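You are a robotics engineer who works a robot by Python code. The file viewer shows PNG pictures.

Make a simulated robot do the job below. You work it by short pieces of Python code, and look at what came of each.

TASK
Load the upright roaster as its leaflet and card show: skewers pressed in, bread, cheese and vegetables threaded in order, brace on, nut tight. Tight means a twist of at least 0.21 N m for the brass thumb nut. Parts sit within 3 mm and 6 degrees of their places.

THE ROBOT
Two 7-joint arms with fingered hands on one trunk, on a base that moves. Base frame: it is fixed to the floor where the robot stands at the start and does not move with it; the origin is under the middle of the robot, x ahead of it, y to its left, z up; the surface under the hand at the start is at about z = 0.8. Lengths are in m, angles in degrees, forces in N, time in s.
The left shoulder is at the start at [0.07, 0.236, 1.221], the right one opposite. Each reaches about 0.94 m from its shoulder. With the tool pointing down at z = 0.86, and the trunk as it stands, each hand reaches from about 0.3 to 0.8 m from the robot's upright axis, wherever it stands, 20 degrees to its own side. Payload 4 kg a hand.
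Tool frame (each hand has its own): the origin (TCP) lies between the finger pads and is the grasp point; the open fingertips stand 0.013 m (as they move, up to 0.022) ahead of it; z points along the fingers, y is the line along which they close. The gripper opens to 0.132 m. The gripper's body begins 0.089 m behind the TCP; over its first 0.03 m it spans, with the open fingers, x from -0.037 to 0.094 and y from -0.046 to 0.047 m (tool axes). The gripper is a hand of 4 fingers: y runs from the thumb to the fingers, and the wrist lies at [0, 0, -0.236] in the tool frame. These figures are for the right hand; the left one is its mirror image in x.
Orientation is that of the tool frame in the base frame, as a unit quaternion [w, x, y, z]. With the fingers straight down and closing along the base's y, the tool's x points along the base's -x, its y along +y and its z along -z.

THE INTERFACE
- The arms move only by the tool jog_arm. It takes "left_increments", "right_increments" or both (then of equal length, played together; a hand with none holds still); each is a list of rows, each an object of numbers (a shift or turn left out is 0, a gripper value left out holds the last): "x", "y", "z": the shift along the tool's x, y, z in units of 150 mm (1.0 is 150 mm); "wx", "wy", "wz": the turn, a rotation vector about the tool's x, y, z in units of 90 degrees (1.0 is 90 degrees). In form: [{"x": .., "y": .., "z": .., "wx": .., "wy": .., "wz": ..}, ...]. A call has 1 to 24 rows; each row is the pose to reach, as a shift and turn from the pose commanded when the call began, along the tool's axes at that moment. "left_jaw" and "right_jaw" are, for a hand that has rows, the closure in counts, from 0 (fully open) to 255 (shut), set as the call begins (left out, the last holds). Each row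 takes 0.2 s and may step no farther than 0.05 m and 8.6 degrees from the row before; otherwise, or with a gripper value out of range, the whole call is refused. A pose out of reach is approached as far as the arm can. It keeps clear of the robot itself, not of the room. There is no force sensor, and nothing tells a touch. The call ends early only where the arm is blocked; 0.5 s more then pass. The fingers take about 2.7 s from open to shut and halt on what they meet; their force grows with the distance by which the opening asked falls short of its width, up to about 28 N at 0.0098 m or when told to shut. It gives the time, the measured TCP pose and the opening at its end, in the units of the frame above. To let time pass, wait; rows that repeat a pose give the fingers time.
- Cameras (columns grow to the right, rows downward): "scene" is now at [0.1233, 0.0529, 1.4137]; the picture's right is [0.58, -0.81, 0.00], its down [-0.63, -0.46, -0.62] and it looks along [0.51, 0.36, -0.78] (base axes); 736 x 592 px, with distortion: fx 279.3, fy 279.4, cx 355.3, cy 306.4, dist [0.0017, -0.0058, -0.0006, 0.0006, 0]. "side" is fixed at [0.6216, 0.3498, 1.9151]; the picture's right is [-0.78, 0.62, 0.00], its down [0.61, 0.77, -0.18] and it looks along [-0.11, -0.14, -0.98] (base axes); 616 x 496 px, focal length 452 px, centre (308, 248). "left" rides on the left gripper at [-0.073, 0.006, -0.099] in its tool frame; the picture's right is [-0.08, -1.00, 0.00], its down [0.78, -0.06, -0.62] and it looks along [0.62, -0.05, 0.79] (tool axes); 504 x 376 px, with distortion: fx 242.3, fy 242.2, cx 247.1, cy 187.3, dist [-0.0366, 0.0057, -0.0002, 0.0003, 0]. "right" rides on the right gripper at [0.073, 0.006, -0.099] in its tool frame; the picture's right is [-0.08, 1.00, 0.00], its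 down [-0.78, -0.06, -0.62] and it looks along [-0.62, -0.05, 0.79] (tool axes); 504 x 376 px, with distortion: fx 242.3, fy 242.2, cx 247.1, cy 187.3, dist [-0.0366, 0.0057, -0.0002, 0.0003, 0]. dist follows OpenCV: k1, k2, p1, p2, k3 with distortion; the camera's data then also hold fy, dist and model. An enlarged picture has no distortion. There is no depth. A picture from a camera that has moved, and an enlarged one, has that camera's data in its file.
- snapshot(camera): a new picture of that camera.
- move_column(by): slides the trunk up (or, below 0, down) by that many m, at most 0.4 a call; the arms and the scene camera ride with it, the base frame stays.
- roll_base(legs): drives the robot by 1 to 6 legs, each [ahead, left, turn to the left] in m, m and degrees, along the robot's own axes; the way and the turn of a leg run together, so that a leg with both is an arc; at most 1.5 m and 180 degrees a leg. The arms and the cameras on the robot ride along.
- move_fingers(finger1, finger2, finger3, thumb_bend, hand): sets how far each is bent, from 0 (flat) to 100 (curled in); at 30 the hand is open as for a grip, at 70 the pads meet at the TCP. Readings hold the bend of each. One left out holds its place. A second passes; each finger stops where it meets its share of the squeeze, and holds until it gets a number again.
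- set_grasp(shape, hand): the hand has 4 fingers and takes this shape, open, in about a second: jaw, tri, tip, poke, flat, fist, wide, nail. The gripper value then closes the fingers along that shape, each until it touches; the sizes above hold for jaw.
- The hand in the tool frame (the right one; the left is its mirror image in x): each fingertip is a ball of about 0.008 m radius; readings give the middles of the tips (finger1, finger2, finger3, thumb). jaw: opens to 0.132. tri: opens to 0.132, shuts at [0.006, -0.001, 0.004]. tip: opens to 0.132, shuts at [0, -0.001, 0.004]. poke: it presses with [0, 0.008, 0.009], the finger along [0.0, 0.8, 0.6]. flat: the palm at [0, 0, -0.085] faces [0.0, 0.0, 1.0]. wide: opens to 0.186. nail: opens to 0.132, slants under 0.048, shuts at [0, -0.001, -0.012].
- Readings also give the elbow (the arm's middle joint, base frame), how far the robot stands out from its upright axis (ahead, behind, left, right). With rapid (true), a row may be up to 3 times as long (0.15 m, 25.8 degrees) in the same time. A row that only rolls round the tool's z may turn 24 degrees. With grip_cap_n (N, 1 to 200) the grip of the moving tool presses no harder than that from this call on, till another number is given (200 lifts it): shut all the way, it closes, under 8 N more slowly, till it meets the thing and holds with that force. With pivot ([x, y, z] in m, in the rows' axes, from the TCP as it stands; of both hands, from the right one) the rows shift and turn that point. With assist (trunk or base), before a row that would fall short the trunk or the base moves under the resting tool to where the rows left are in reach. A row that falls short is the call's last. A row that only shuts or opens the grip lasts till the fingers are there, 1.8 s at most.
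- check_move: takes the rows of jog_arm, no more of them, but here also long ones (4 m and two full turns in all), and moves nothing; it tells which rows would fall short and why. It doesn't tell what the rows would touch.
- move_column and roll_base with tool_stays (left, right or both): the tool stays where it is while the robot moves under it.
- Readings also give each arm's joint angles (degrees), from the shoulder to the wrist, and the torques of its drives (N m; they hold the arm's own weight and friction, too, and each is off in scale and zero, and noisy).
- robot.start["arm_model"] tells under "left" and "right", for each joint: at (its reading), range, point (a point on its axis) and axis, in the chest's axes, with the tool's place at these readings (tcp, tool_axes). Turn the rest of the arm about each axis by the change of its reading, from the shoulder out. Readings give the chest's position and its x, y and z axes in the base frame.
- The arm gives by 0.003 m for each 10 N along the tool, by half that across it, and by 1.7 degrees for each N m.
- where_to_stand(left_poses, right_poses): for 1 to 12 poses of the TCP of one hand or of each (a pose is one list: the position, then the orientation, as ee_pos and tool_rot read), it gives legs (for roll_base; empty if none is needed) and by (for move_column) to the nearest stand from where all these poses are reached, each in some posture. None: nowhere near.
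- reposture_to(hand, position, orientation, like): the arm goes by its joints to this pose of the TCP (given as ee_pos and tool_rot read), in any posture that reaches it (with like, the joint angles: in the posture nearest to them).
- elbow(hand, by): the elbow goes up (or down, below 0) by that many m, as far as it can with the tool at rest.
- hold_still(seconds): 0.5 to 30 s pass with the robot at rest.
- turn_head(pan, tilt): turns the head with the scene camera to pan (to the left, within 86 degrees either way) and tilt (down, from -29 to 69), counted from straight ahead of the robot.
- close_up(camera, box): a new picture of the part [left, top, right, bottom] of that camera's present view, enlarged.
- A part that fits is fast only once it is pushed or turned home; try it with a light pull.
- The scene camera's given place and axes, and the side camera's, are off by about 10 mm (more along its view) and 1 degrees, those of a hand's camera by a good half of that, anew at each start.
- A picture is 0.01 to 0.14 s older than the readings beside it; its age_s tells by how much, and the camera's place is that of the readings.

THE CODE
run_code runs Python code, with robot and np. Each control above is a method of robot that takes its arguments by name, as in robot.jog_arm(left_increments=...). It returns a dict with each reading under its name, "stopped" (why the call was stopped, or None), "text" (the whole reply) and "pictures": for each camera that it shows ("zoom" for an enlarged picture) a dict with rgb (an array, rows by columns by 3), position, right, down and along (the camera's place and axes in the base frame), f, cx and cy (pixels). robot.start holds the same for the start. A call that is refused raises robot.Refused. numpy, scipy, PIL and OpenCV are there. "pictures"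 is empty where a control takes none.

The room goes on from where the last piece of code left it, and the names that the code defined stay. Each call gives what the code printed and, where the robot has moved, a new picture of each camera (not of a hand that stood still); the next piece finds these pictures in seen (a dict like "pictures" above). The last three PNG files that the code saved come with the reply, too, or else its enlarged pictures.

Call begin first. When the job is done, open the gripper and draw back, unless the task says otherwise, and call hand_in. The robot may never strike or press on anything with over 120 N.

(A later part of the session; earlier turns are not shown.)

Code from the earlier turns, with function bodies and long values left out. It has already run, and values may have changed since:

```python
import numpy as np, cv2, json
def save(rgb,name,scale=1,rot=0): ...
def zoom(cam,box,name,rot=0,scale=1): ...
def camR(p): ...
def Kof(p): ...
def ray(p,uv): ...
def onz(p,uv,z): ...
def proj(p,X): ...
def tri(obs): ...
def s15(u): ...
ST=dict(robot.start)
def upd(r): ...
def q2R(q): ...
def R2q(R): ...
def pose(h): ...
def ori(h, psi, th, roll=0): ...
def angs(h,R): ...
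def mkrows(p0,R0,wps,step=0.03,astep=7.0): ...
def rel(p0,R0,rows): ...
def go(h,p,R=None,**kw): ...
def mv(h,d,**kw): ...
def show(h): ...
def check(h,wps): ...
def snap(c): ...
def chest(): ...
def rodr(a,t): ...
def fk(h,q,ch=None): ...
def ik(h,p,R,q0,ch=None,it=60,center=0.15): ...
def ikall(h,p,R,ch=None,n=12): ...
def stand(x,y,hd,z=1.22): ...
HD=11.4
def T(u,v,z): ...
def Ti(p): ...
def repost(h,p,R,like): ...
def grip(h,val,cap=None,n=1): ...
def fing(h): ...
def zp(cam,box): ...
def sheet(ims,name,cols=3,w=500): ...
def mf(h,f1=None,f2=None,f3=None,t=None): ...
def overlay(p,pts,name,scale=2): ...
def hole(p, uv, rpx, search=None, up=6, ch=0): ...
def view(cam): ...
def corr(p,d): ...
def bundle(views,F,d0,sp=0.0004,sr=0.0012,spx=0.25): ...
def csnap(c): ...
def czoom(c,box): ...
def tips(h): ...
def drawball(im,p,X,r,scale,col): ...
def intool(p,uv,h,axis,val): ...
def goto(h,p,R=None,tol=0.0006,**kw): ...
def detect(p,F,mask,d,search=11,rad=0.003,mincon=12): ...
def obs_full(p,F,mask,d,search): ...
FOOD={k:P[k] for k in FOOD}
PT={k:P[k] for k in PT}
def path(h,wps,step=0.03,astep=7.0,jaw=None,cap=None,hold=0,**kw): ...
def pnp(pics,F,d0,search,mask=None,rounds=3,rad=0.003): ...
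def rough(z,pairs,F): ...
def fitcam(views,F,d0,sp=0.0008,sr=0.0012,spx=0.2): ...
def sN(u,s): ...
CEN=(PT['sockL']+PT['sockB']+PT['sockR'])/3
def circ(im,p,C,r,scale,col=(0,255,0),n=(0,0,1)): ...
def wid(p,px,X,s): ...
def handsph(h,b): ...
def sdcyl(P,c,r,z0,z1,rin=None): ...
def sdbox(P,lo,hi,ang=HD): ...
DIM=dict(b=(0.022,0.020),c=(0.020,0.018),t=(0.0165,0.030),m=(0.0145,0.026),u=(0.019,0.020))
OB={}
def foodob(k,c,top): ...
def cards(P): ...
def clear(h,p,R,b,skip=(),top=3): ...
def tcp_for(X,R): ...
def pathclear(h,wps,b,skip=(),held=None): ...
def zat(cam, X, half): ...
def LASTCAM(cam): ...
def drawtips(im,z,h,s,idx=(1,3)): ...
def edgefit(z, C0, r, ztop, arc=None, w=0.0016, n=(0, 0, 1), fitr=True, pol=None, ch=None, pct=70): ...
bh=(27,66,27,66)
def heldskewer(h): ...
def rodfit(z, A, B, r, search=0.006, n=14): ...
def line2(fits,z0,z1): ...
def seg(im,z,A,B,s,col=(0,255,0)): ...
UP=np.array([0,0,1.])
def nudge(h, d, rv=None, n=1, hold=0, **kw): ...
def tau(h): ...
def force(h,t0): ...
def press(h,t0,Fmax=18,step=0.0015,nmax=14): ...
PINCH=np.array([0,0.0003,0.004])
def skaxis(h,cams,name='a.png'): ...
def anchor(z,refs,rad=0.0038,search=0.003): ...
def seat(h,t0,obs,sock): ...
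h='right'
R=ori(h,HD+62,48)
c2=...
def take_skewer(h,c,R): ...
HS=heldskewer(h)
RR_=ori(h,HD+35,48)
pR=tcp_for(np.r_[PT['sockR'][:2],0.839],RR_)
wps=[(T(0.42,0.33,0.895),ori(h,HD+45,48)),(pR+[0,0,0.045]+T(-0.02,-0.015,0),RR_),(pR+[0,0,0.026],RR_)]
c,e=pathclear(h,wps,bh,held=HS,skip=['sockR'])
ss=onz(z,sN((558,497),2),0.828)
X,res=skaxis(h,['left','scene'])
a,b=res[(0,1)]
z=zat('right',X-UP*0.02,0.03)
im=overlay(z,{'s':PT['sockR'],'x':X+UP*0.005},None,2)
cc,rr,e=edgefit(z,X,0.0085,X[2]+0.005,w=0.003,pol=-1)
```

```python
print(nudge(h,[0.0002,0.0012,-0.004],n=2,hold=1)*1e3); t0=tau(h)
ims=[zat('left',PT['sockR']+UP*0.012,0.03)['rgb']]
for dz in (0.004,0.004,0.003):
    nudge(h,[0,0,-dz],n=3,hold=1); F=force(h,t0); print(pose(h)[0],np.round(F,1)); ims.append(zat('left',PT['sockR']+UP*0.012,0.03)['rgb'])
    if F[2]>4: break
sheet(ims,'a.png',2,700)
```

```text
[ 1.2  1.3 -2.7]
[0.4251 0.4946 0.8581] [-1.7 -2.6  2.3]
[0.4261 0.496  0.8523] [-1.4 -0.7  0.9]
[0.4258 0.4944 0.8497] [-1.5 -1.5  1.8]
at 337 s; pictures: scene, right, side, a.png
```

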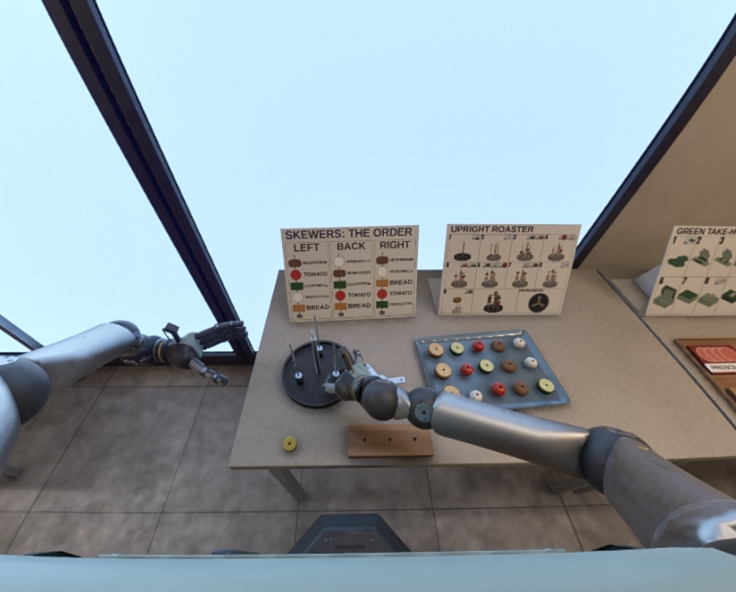

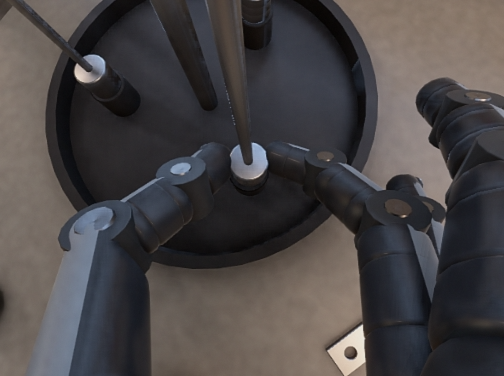

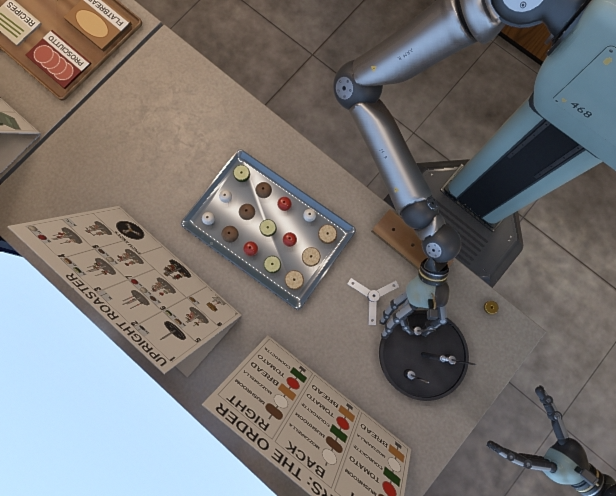

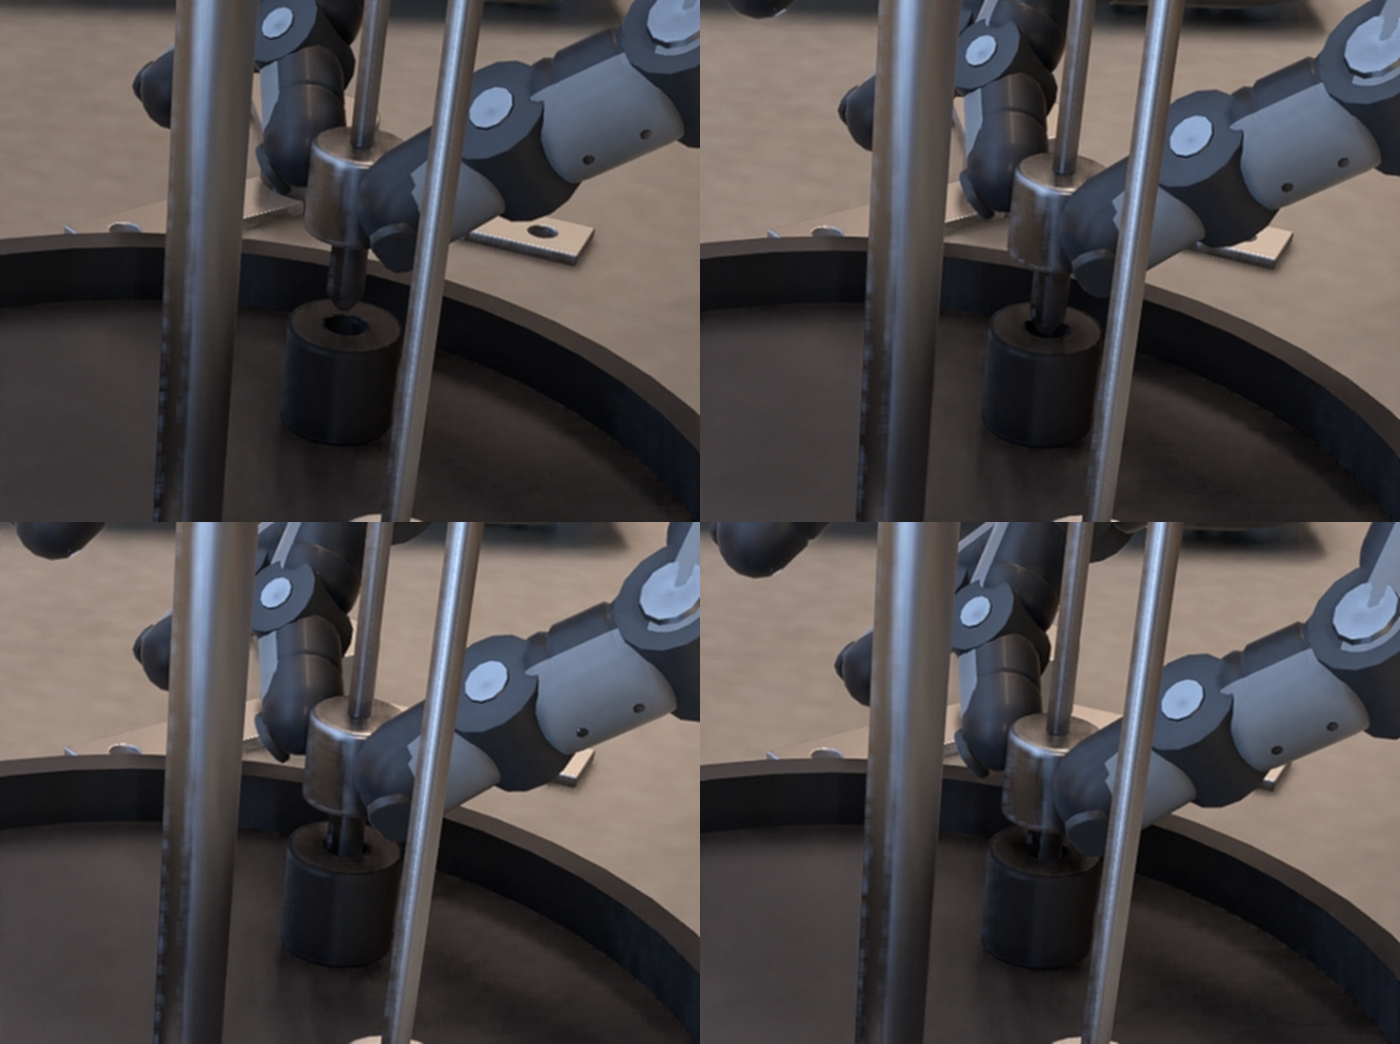

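```python
def tavg(h,n=3):
    o=[tau(h)]
    for i in range(n-1): upd(robot.hold_still(seconds=0.5)); o.append(tau(h))
    return np.mean(o,0)
t0=tavg(h,4)
def press(h,t0,Fmax=18,step=0.0015,nmax=14):
    c=0; g0=ST[h+'_finger_gap']
    for i in range(nmax):
        nudge(h,[0,0,-step],n=1,hold=1); c+=step; F=force(h,t0); print('  dn',round(c*1e3,1),pose(h)[0],'F',np.round(F,1),ST[h+'_finger_gap'])
        if F[2]>Fmax or ST[h+'_finger_gap']<g0-0.002: break
    return c
def seat(h,t0,obs,sock,Fm=14.5):
    nudge(h,[0,0,-0.005],n=3,hold=1); print(pose(h)[0],np.round(force(h,t0),1))
    c=press(h,t0,Fm,nmax=16); ims=[zat(obs,sock+UP*0.012,0.03)['rgb']]
    F=force(h,t0); up=0
    while F[2]>3 and up<0.016:
        d=0.003 if F[2]>8 else 0.0015; nudge(h,[0,0,d],n=1,hold=1); up+=d; F=force(h,t0); print('  up',round(up*1e3,1),pose(h)[0],np.round(F,1))
    for i in range(5):
        nudge(h,[0,0,0.001],n=1,hold=1); up+=0.001; F=force(h,t0); print('  pull',round(up*1e3,1),pose(h)[0],np.round(F,1))
        if F[2]<-3: break
    ims.append(zat(obs,sock+UP*0.012,0.03)['rgb']); sheet(ims,'a.png',2,750); return up
up=seat(h,t0,'left',PT['sockR']); fing(h)
```

```text
[0.4269 0.4957 0.8446] [ 2.3  2.5 -2.8]
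  dn 1.5 [0.4273 0.4955 0.8437] F [-0.3 -0.5 -0.2] 0.014
  dn 3.0 [0.4255 0.4954 0.8422] F [ 0.7 -0.1 -0.4] 0.014
  dn 4.5 [0.4266 0.4956 0.8422] F [-0.7 -0.3  1.2] 0.014
  dn 6.0 [0.4261 0.496  0.8419] F [2.1 4.2 2.5] 0.0142
  dn 7.5 [0.4259 0.4965 0.8423] F [-0.5  0.8  8.3] 0.0143
  dn 9.0 [0.4259 0.4965 0.8422] F [-0.7  0.2 10.8] 0.0143
  dn 10.5 [0.4259 0.4965 0.8421] F [-0.1  1.1 11.1] 0.0143
  dn 12.0 [0.426  0.4966 0.8419] F [ 0.4  1.8 13.2] 0.0143
  dn 13.5 [0.4254 0.4965 0.8401] F [-0.2 -0.9 17.3] 0.0144
  up 3.0 [0.4254 0.4964 0.8404] [ 0.3  0.4 11.7]
  up 6.0 [0.4261 0.4959 0.842 ] [0.4 2.6 7.3]
  up 7.5 [0.4259 0.4958 0.8422] [0.5 0.3 6.7]
  up 9.0 [0.4259 0.4956 0.8424] [2.3 4.2 1.5]
  pull 10.0 [0.4259 0.4956 0.8425] [2.9 3.1 1.4]
  pull 11.0 [0.4265 0.4966 0.8419] [2.3 1.8 0.3]
  pull 12.0 [0.4265 0.4964 0.8421] [ 4.2  5.6 -3.9]
tip gap 0.0139 [27.0, 67.0, 27.0, 66.0] [[0.0225, 0.0764, 0.0041], [-0.0005, 0.013, 0.0037], [-0.0228, 0.0772, 0.0041], [-0.0004, -0.0146, 0.003]]
at 348 s; pictures: scene, right, side, a.png
```

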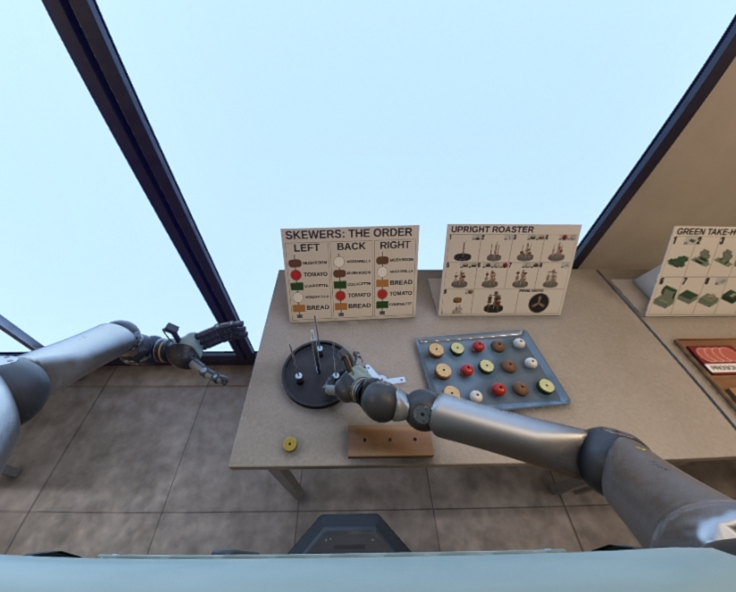

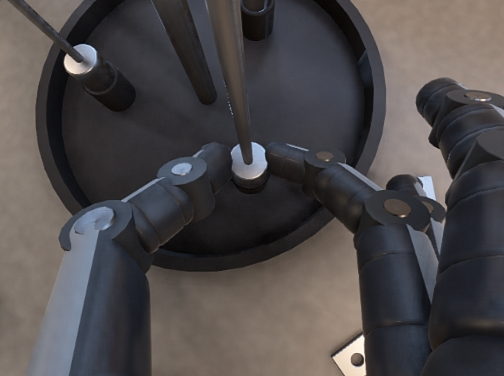

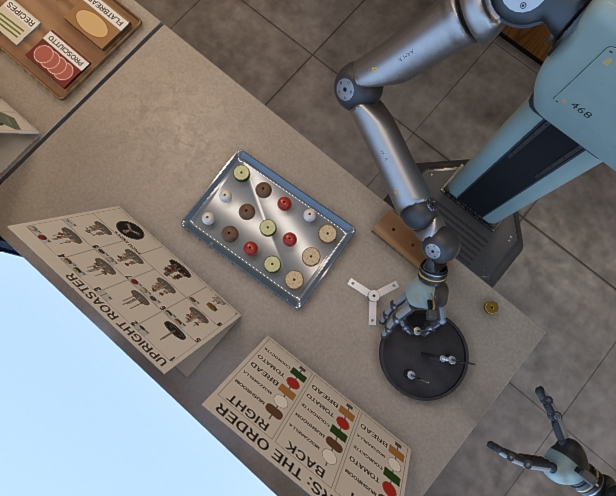

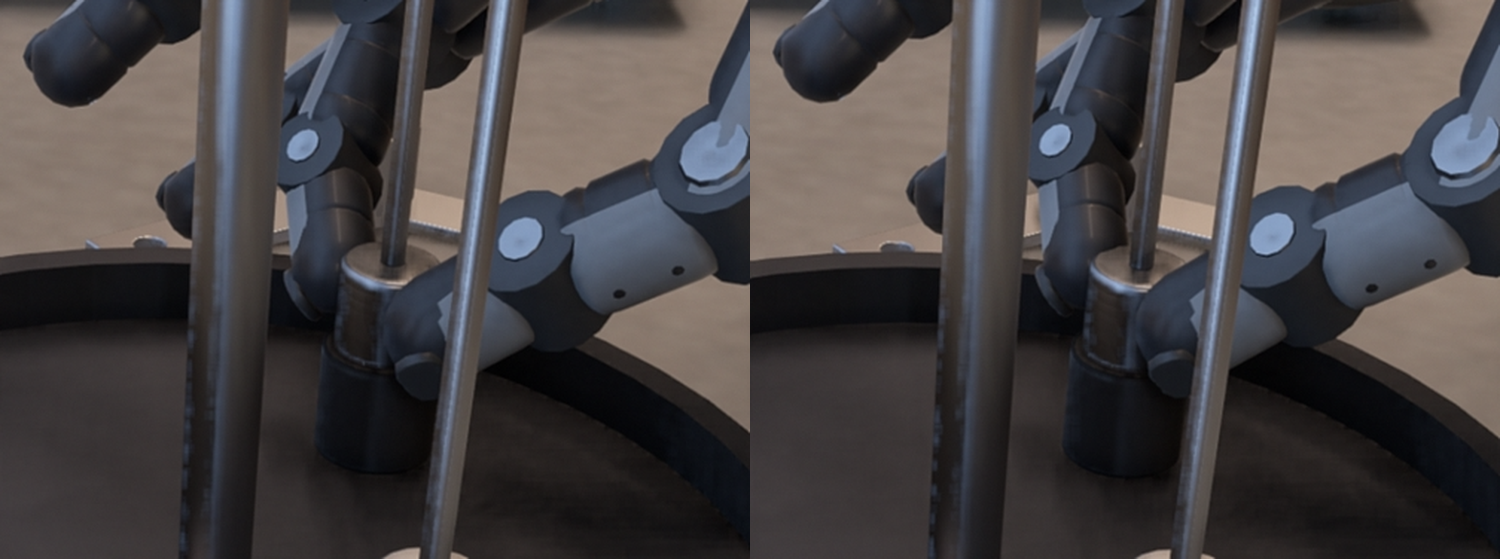

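```python
def favg(h,t0,n=4):
    o=[force(h,t0)]
    for i in range(n-1): upd(robot.hold_still(seconds=0.5)); o.append(force(h,t0))
    return np.round(np.mean(o,0),1)
print(favg(h,t0,5),pose(h)[0])
nudge(h,[0,0,-0.010],n=5,hold=1); print(np.round(force(h,t0),1)); nudge(h,[0,0,0.0065],n=2,hold=1); print(favg(h,t0,3))
grip(h,192,cap=7); upd(robot.hold_still(seconds=0.8))
OB['skR']=lambda P: np.minimum(sdcyl(P,PT['sockR'],0.009,0.8,0.844),sdcyl(P,PT['sockR'],0.0023,0.8,0.994))
pt,Rt=pose(h); wps=[(pt-Rt[:,2]*0.07,RR_),(T(0.50,0.22,0.95),ori(h,HD+70,48))]
c,e=pathclear(h,wps,(0,60,0,60),skip=['sockR'])
if c>3: path(h,wps,step=0.025)
go('left',T(0.53,0.66,0.98),ori('left',HD-92,98)); show('left')
TIP={k:np.r_[PT['sock'+k][:2],0.994] for k in 'LBR'}; TIP['S']=np.r_[CEN[:2],1.006]
zl=zat('left',np.r_[CEN[:2],0.99],0.09); overlay(zl,TIP,'a.png',2)
zs_=zat('scene',np.r_[CEN[:2],0.93],0.09); overlay(zs_,TIP,'b.png',1.5)
zd=zat('side',np.r_[CEN[:2],0.93],0.12); overlay(zd,TIP,'c.png',1.5);
```

```text
[ 3.2  5.  -2.9] [0.4264 0.4964 0.8421]
[ 1.   1.9 13.3]
[2.9 4.1 2. ]
clear [(7.5, 'skR', 'f2_2', 0), (86.0, 'brace', 'f2_2', 14), (108.6, 'trayrim', 'f3_2', 20), (113.7, 'b20', 'f3_2', 22)] ikerr 0.0 margin 22 elbow z 1.05
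left [0.389  0.7547 0.9789] (np.float64(-80.45), np.float64(98.17), np.float64(-0.01)) gap 0.1318 q [56.5, 47.8, -94.4, 44.3, -42.1, 102.9, 101.1] t 359.4
at 359 s; pictures: scene, right, left, side, a.png, b.png, c.png
```

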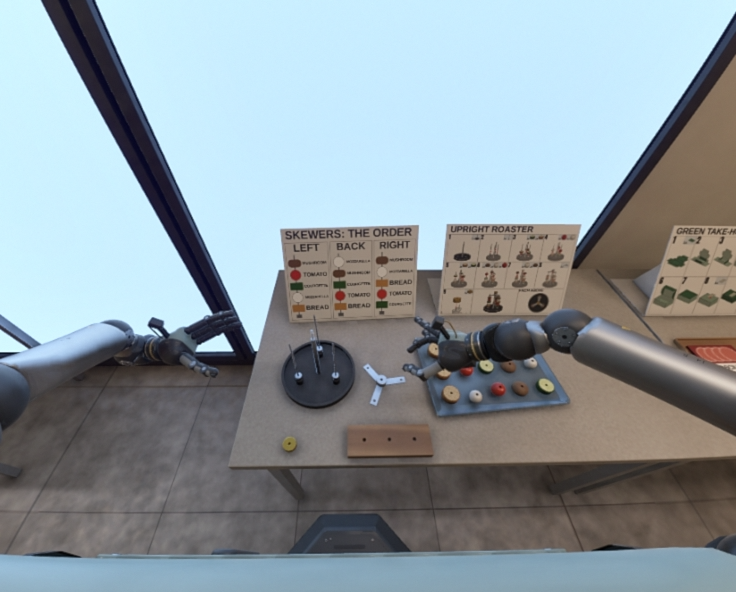

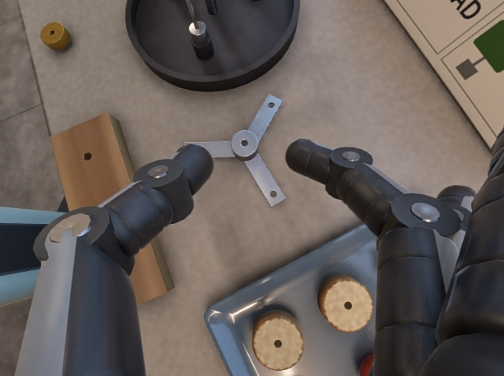

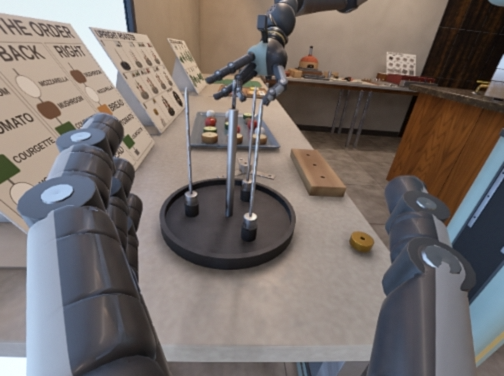

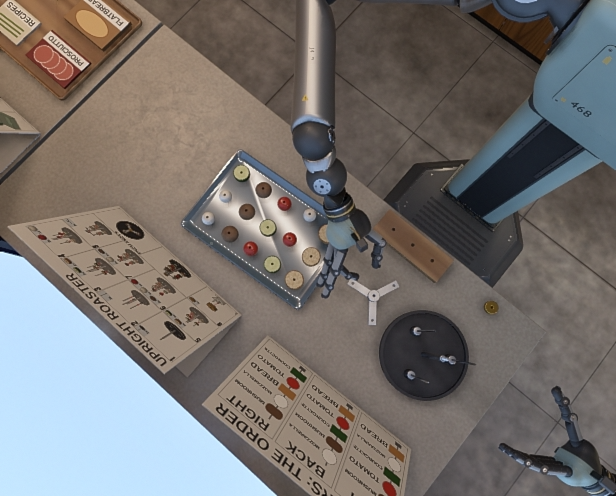

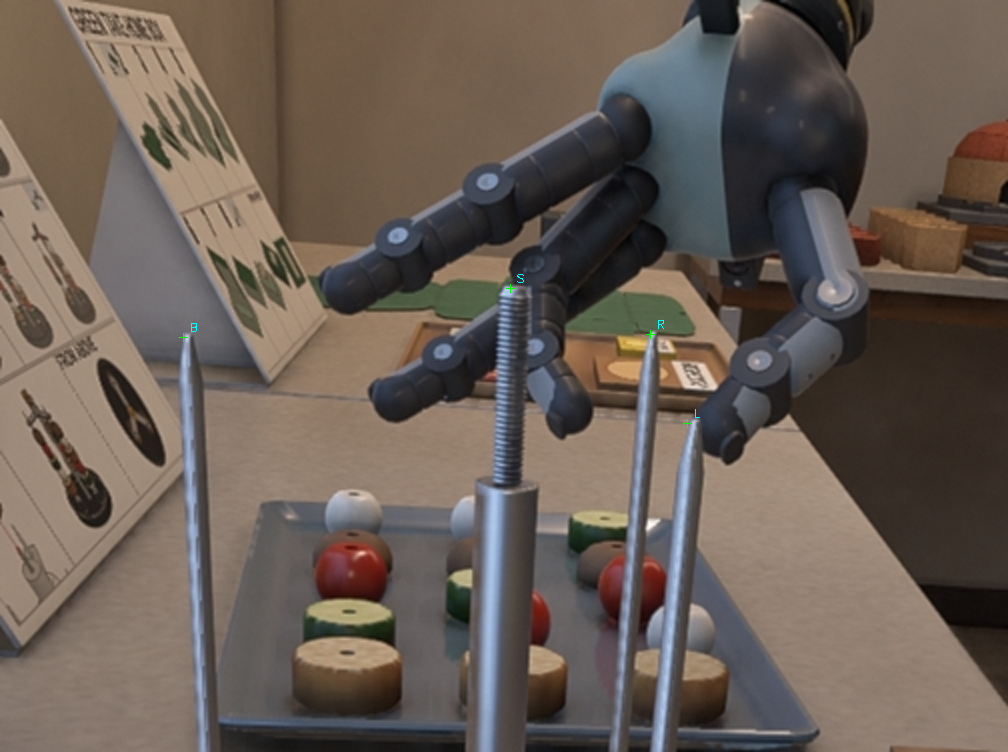

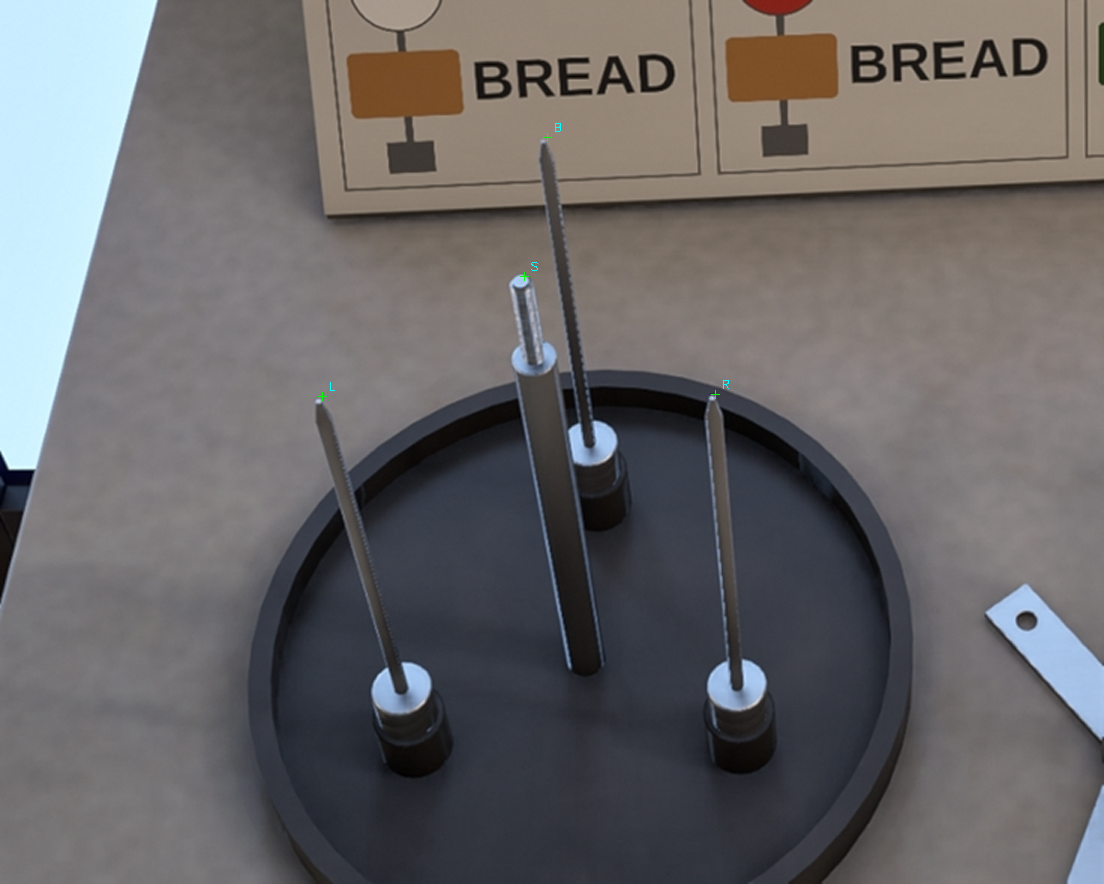

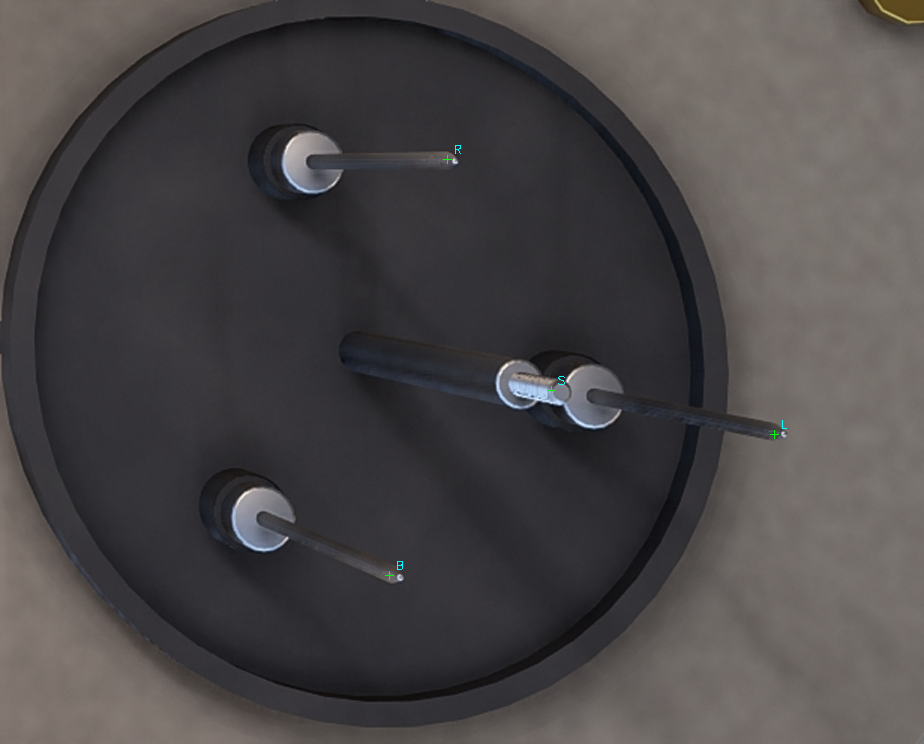

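```python
obs={'B':((187,336),(544,141),(399,577)),'S':((513,289),(520,282),(560,391)),'R':((654,337),(712,398),(454,160)),'L':((697,421),(319,401),(783,433))}
for k,(a,b,c) in obs.items():
    X,e=tri([(zl,sN(a,2)),(zs_,sN(b,1.5)),(zd,sN(c,1.5))]); print(k,Ti(X),(X-TIP[k])*1e3,np.array(e)*1e3); TIP[k]=X
def bend_for(gap): return float(np.interp(gap,[0,0.0117,0.0215,0.0316,0.0435,0.05,0.132],[70,66.5,63.5,61,57,55,30]))
def val_for(gap): return int(round(255*(1-gap/0.132)))
PH=dict(b=0.0075,c=0.0065,t=0.0145,m=0.0125,u=0.008)  # pinch depth below the top
def pickclear(k,a,gone):
    r=DIM[k[0]][0]; R=ori('right',HD+a,0); p=tcp_for(FOOD[k]-UP*PH[k[0]],R); bo_,bc=bend_for(2*r+0.014),bend_for(2*r)
    sk=list(gone)+[k,'tray']
    return min(clear('right',p,R,b,sk,1)[0] for b in [(1,bo_,1,bo_),(14,bc,14,bc),(27,bc,27,bc)])
for k in ['b00','b10','b20','c04','c21','c12']:
    o=[(a,)+pickclear(k,a,[]) for a in range(60,400,15)]; print(k,[(a,c) for a,c,_,_ in o if c>4])
for k in 'LBR':
    for a in {'L':(90,120,150,270,300,330),'B':(150,180,210,330,360,390),'R':(60,90,210,240,270)}[k]:
        R=ori('right',HD+a,0); bo_=bend_for(0.058); c=min(clear('right',tcp_for(np.r_[TIP[k][:2],zz],R),R,b,['sk'+k],1)[0] for b in [(1,bo_,1,bo_),(27,57,27,57)] for zz in (0.925,0.95,0.98))
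        q,e,m,P=ik('right',tcp_for(np.r_[TIP[k][:2],1.03],R),R,[95,10,-100,70,-70,15,np.clip(255-a,-160,160)],it=100); print(k,a,c,np.round(q),round(e,3),Ti(P[3]))
```

```text
B [0.6046 0.4542 0.9942] [-1.3792  1.1537  0.1777] [0.2203 0.7189 0.6221]
S [0.5466 0.4548 1.0058] [-1.3367  1.0551 -0.1637] [0.5683 0.6257 0.4213]
R [0.5173 0.4048 0.9936] [-1.0801  0.9318 -0.3599] [0.072  0.4297 0.4297]
L [0.5178 0.5048 0.9944] [-1.6809  0.5489  0.4347] [0.1455 0.5284 0.4902]
b00 []
b10 []
b20 []
c04 []
c21 []
c12 []
L 90 (12.4, 'post', 'f3_0') [ 101.  -14. -103.   66.  -80.   16.  170.] 0.0 [0.4035 0.2455 1.3857]
L 120 (23.6, 'post', 'block') [ 105.  -15. -109.   68.  -74.   21.  143.] 0.0 [0.399  0.248  1.4038]
L 150 (20.9, 'post', 'palm') [ 107.  -15. -112.   70.  -70.   24.  115.] 0.0 [0.3956 0.2502 1.4148]
L 270 (20.8, 'post', 'palm') [ 108.  -15. -114.   70.  -68.   26.   -4.] 0.0 [0.3931 0.2524 1.421 ]
L 300 (18.4, 'post', 'cam') [ 108.  -15. -114.   70.  -68.   26.  -34.] 0.0 [0.393  0.2526 1.4209]
L 330 (12.7, 'post', 'f1_0') [ 108.  -16. -114.   70.  -68.   26.  -63.] 0.0 [0.3928 0.2527 1.4213]
B 150 (19.2, 'post', 'palm') [ 104.  -15. -120.   52.  -71.   31.   98.] 0.0 [0.3998 0.25   1.3973]
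B 180 (19.3, 'post', 'cam') [ 105.  -15. -121.   52.  -70.   32.   69.] 0.0 [0.3992 0.2503 1.3997]
B 210 (11.5, 'post', 'f1_0') [ 105.  -15. -121.   52.  -70.   32.   39.] 0.0 [0.399  0.2506 1.4001]
B 330 (10.3, 'post', 'f3_0') [ 105.  -16. -121.   53.  -70.   33.  -81.] 0.0 [0.3984 0.2515 1.401 ]
B 360 (23.2, 'post', 'block') [ 106.  -16. -123.   54.  -68.   34. -109.] 0.0 [0.3974 0.2518 1.4052]
B 390 (19.4, 'post', 'palm') [ 109.  -16. -127.   56.  -62.   38. -135.] 0.0 [0.3941 0.2532 1.4162]
R 60 (18.9, 'post', 'cam') [ 91.   4. -88.  84. -83.  -1. 171.] 0.212 [0.4258 0.1387 1.3405]
R 90 (9.7, 'post', 'f1_0') [ 102.    4. -103.   86.  -79.   12.  171.] 0.005 [0.4202 0.141  1.3935]
R 210 (12.8, 'post', 'f3_0') [ 110.    1. -114.   89.  -67.   20.   57.] 0.0 [0.4087 0.1528 1.4375]
R 240 (23.5, 'post', 'block') [ 110.    1. -114.   89.  -66.   20.   27.] 0.0 [0.4086 0.153  1.4376]
R 270 (19.3, 'post', 'palm') [ 110.    1. -114.   89.  -66.   20.   -3.] 0.0 [0.4086 0.1532 1.4376]
at 359 s; pictures: none, as the robot has not moved
```

```python
sh=np.mean([TIP[k]-np.r_[PT['sock'+k][:2],0.994] for k in 'LBR'],0); sh[2]=0; print('roaster shift',sh*1e3)
for k in 'LBR': PT['sock'+k]=PT['sock'+k]+sh
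CEN=CEN+sh
def pickclear(k,a,gone,th=0,states=(1,14,27)):
    r=DIM[k[0]][0]; R=ori('right',HD+a,th); p=tcp_for(FOOD[k]-UP*PH[k[0]],R); bo_,bc=bend_for(2*r+0.014),bend_for(2*r)
    sk=list(gone)+[k,'tray','table']
    return min(clear('right',p,R,(s,bo_ if s==1 else bc,s,bo_ if s==1 else bc),sk,1)[0] for s in states)
for k in ['b00','b10','b20','c04','c21','c12']:
    o=[(a,)+pickclear(k,a,[]) for a in range(60,420,15)]; print(k,sorted(o,key=lambda x:-x[1])[:6])
    o=[(a,)+pickclear(k,a,[],0,(1,)) for a in range(60,420,15)]; print('    idle out',[(a,c) for a,c,_,_ in sorted(o,key=lambda x:-x[1])[:8]])
```

```text
roaster shift [-1.3801  0.8781  0.    ]
b00 [(225, -3.2, 'trayrim', 'f2_2'), (405, -5.7, 't11', 'f1_2'), (210, -5.8, 'trayrim', 'f2_2'), (150, -6.6, 'trayrim', 'f3_2'), (315, -6.6, 'trayrim', 'f1_2'), (240, -6.7, 'trayrim', 'f2_2')]
    idle out [(150, -3.2), (225, -3.2), (405, -3.8), (315, -4.1), (210, -5.8), (240, -6.7), (330, -6.7), (135, -7.4)]
b10 [(315, -2.5, 'trayrim', 'th_2'), (405, -5.0, 'c21', 'f1_2'), (210, -6.2, 'trayrim', 'f2_2'), (135, -6.3, 'trayrim', 'f3_2'), (240, -6.5, 'b00', 'f1_2'), (150, -6.6, 'trayrim', 'f3_2')]
    idle out [(120, 3.7), (240, 2.1), (60, 0.8), (75, 0.3), (255, 0.1), (135, -0.4), (315, -2.5), (105, -2.9)]
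b20 [(135, -2.9, 'trayrim', 'f2_2'), (315, -3.7, 'trayrim', 'th_2'), (150, -4.1, 'trayrim', 'f2_2'), (120, -5.7, 'trayrim', 'f2_2'), (405, -5.8, 'trayrim', 'f3_2'), (60, -6.4, 'trayrim', 'f3_2')]
    idle out [(135, -2.9), (225, -2.9), (60, -3.1), (315, -3.7), (150, -4.1), (405, -4.7), (120, -5.7), (240, -6.6)]
c04 [(315, -6.7, 'trayrim', 'f2_2'), (240, -7.5, 'trayrim', 'f3_2'), (300, -7.7, 'trayrim', 'f2_2'), (60, -8.8, 'trayrim', 'th_2'), (90, -9.3, 'trayrim', 'th_2'), (105, -9.3, 'trayrim', 'th_2')]
    idle out [(240, -6.3), (315, -6.7), (300, -7.7), (60, -8.8), (75, -9.3), (90, -9.3), (105, -9.3), (120, -9.3)]
c21 [(120, -4.4, 'trayrim', 'f2_2'), (150, -5.5, 'b20', 'f1_2'), (75, -5.9, 'trayrim', 'f2_2'), (315, -5.9, 'c12', 'f1_2'), (360, -6.2, 'b20', 'th_2'), (405, -6.3, 'trayrim', 'f3_2')]
    idle out [(330, 1.8), (150, 1.4), (405, 0.8), (390, 0.7), (210, -0.2), (165, -1.1), (225, -2.0), (345, -2.6)]
c12 [(240, 1.5, 't02', 'f1_2'), (90, -3.0, 't22', 'f1_2'), (195, -5.1, 't11', 'f2_1'), (315, -5.6, 'u03', 'f1_2'), (135, -5.9, 'c21', 'f1_2'), (225, -6.0, 'm01', 'f1_2')]
    idle out [(345, 2.4), (135, 2.0), (120, 1.9), (150, 1.9), (240, 1.6), (75, 1.5), (105, 1.4), (165, 1.2)]
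at 359 s; pictures: none, as the robot has not moved
```

```python
go('right',T(0.55,0.21,0.95),ori('right',HD+80,48))
upd(robot.set_grasp(shape='jaw',hand='right')); mf('right',0,None,100,None); upd(robot.hold_still(seconds=3.0)); fing('right')
zl=zat('left',T(0.545,0.03,0.815),0.12); im=overlay(zl,{},None,2)
save(im,'a.png')
wps=[(T(0.50,-0.10,0.95),ori('right',HD+70,55)),(T(0.50,-0.27,0.885),ori('right',HD+75,85))]
c,e=pathclear('right',wps,(0,30,100,30)); print(check('right',wps))
if c>15 and e<0.003: path('right',wps,step=0.035); show('right')
zr=czoom('right',[130,40,400,240]); im=overlay(zr,FOOD,None,2.5)
for k in FOOD:
    r,hh=DIM[k[0]]; circ(im,zr,FOOD[k]-UP*(0 if k[0] in 'bc' else hh/2 if k[0]!='u' else 0.014),r,2.5)
save(im,'b.png')
```

```text
fingers gap 0.1659 [0.0, 30.0, 68.0, 31.0] [[0.0225, 0.1031, -0.0133], [-0.0002, 0.0732, 0.0045], [-0.0224, 0.0096, 0.0065], [-0.0005, -0.0752, 0.0045]]
clear [(28.6, 'table', 'block', 50), (72.1, 'trayrim', 'f3_1', 43), (76.7, 'c04', 'f3_1', 41), (88.5, 'm14', 'f2_2', 37)] ikerr 0.123 margin 1 elbow z 1.151
right hand would fall short: row 4, 5 (row 4: the arm is stretched; short by 0.012 m and 2.0 degrees; no clear posture reaches the last pose from here; it does with the base 0.0 m ahead and -0.1 to the left and the trunk moved by -0.3; with assist the robot looks for a place from which the rows are in reach)
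right fingertips at the last pose, as now bent (base frame): [[0.644, -0.184, 0.909], [0.615, -0.166, 0.885], [0.552, -0.163, 0.862], [0.467, -0.158, 0.885]]
at 365 s; pictures: scene, right, side, a.png, b.png
```

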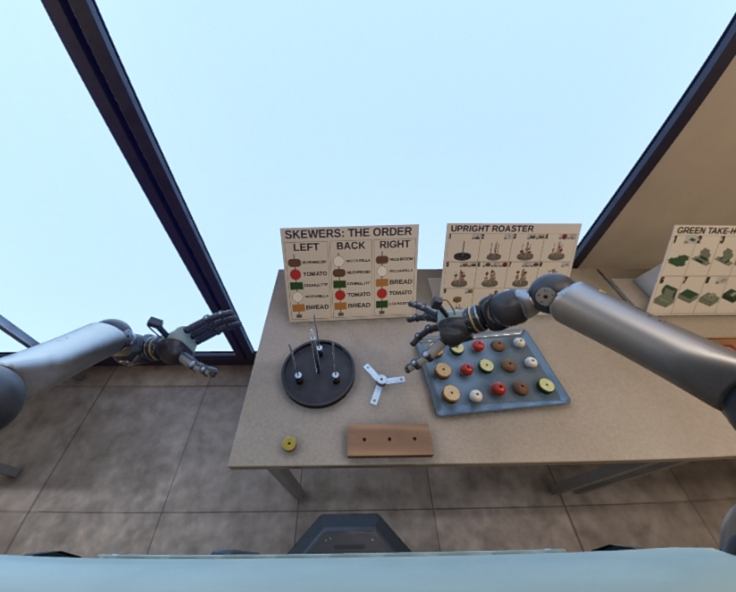

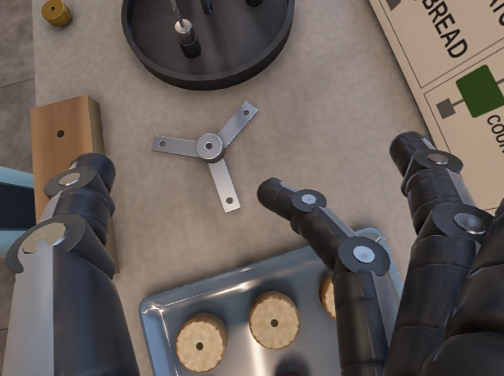

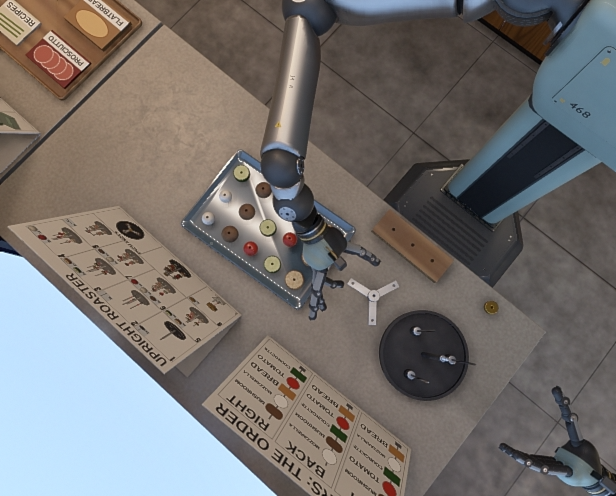

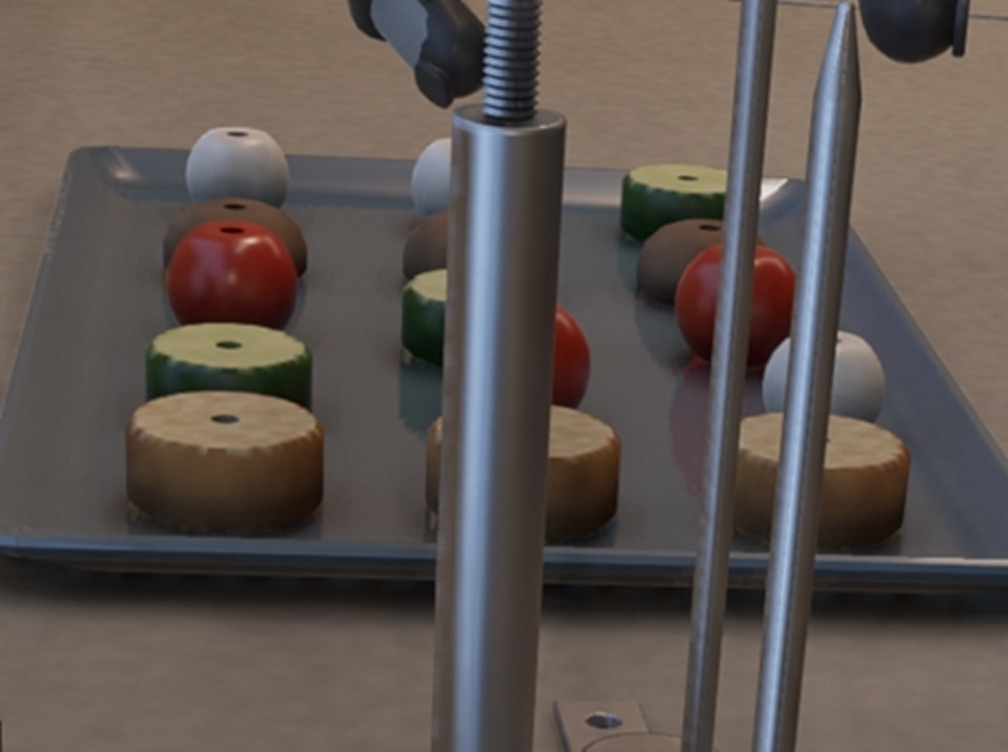

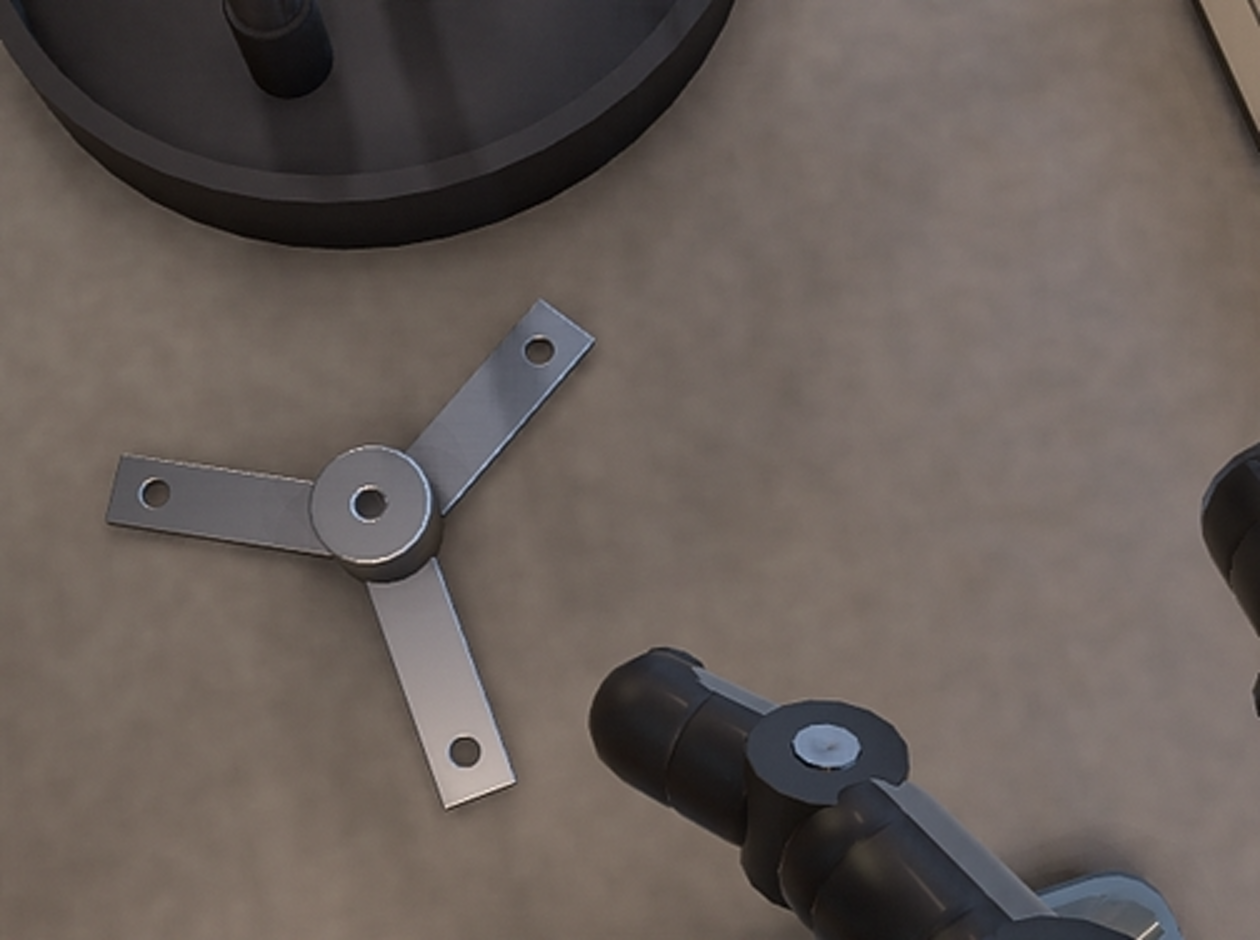

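```python
for i in range(3):
    mf('right',None,None,100,None); fing('right')
    if ST['right_bend'][2]>=99: break
wps=[(T(0.47,0.0,0.95),ori('right',HD+55,55)),(T(0.41,-0.16,0.89),ori('right',HD+35,80))]
c,e=pathclear('right',wps,(0,30,100,30)); print(check('right',wps))
if c>15 and e<0.003: path('right',wps,step=0.035); show('right')
zr=czoom('right',[130,40,400,240]); im=overlay(zr,FOOD,None,2.5)
for k in FOOD:
    r,hh=DIM[k[0]]; circ(im,zr,FOOD[k]-UP*(0 if k[0] in 'bc' else hh/2 if k[0]!='u' else 0.014),r,2.5)
save(im,'b.png')
```

```text
fingers gap 0.166 [0.0, 30.0, 78.0, 31.0] [[0.0225, 0.1031, -0.0133], [-0.0002, 0.0732, 0.0045], [-0.0231, -0.0092, -0.0019], [-0.0005, -0.0752, 0.0045]]
fingers gap 0.1659 [0.0, 30.0, 83.0, 31.0] [[0.0225, 0.1031, -0.0133], [-0.0002, 0.0732, 0.0045], [-0.0236, -0.0173, -0.0096], [-0.0005, -0.0752, 0.0045]]
fingers gap 0.1659 [0.0, 30.0, 86.0, 31.0] [[0.0225, 0.1031, -0.0133], [-0.0002, 0.0732, 0.0045], [-0.0233, -0.0195, -0.0162], [-0.0005, -0.0752, 0.0045]]
clear [(44.6, 'table', 'block', 41), (72.0, 'trayrim', 'f3_0', 36), (93.4, 'u03', 'f3_0', 29), (98.1, 't02', 'f3_1', 27)] ikerr 0.0079 margin 1 elbow z 1.215
every row is in reach
right fingertips at the last pose, as now bent (base frame): [[0.5, -0.154, 0.915], [0.488, -0.123, 0.89], [0.404, -0.077, 0.871], [0.38, -0.022, 0.89]]
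at 369 s; pictures: scene, side, b.png
```

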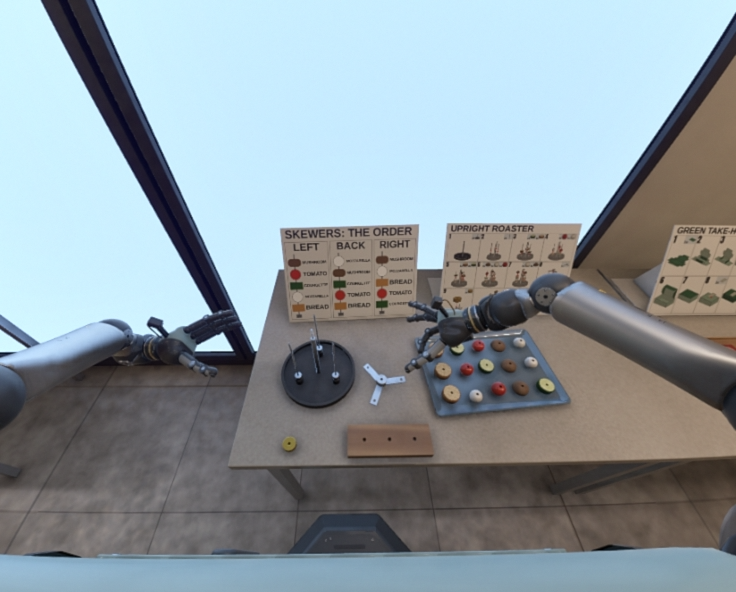

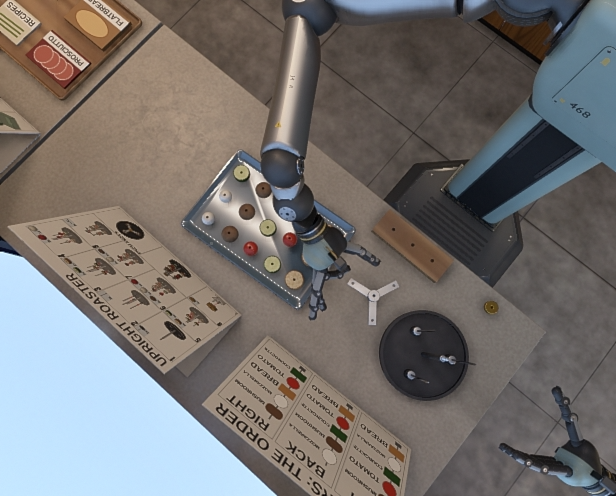

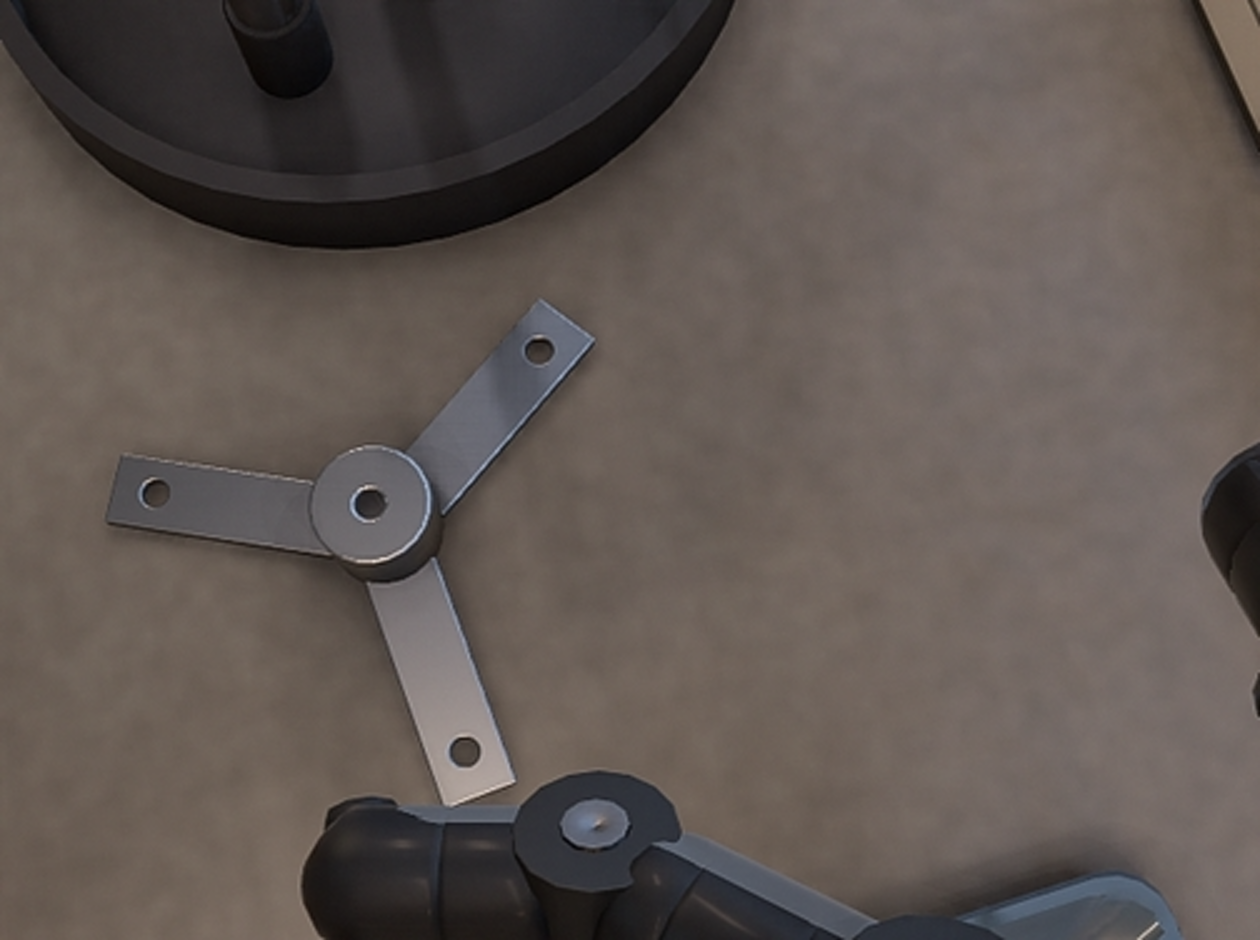

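```python
upd(robot.hold_still(seconds=6.0)); fing('right')
def reach(h,wps):
    t=check(h,wps).split('\n')[0]
    if 'every row is in reach' not in t: print(t); return False
    return True
if reach('right',wps): path('right',wps,step=0.035); show('right')
zr=czoom('right',[130,10,400,210]); im=overlay(zr,FOOD,None,2.5)
for k in FOOD:
    r,hh=DIM[k[0]]; circ(im,zr,FOOD[k]-UP*(0 if k[0] in 'bc' else hh/2 if k[0]!='u' else 0.014),r,2.5)
save(im,'b.png')
```

```text
fingers gap 0.1659 [0.0, 30.0, 97.0, 32.0] [[0.0225, 0.1031, -0.0133], [-0.0002, 0.0732, 0.0045], [-0.0233, -0.0225, -0.0381], [-0.0005, -0.0752, 0.0045]]
right [ 0.4298 -0.0769  0.8916] (np.float64(46.01), np.float64(80.14), np.float64(-0.22)) gap 0.1638 q [-23.2, 71.2, -39.7, 66.7, 54.1, 52.7, 173.5] t 379.7
at 380 s; pictures: scene, right, side, b.png
```

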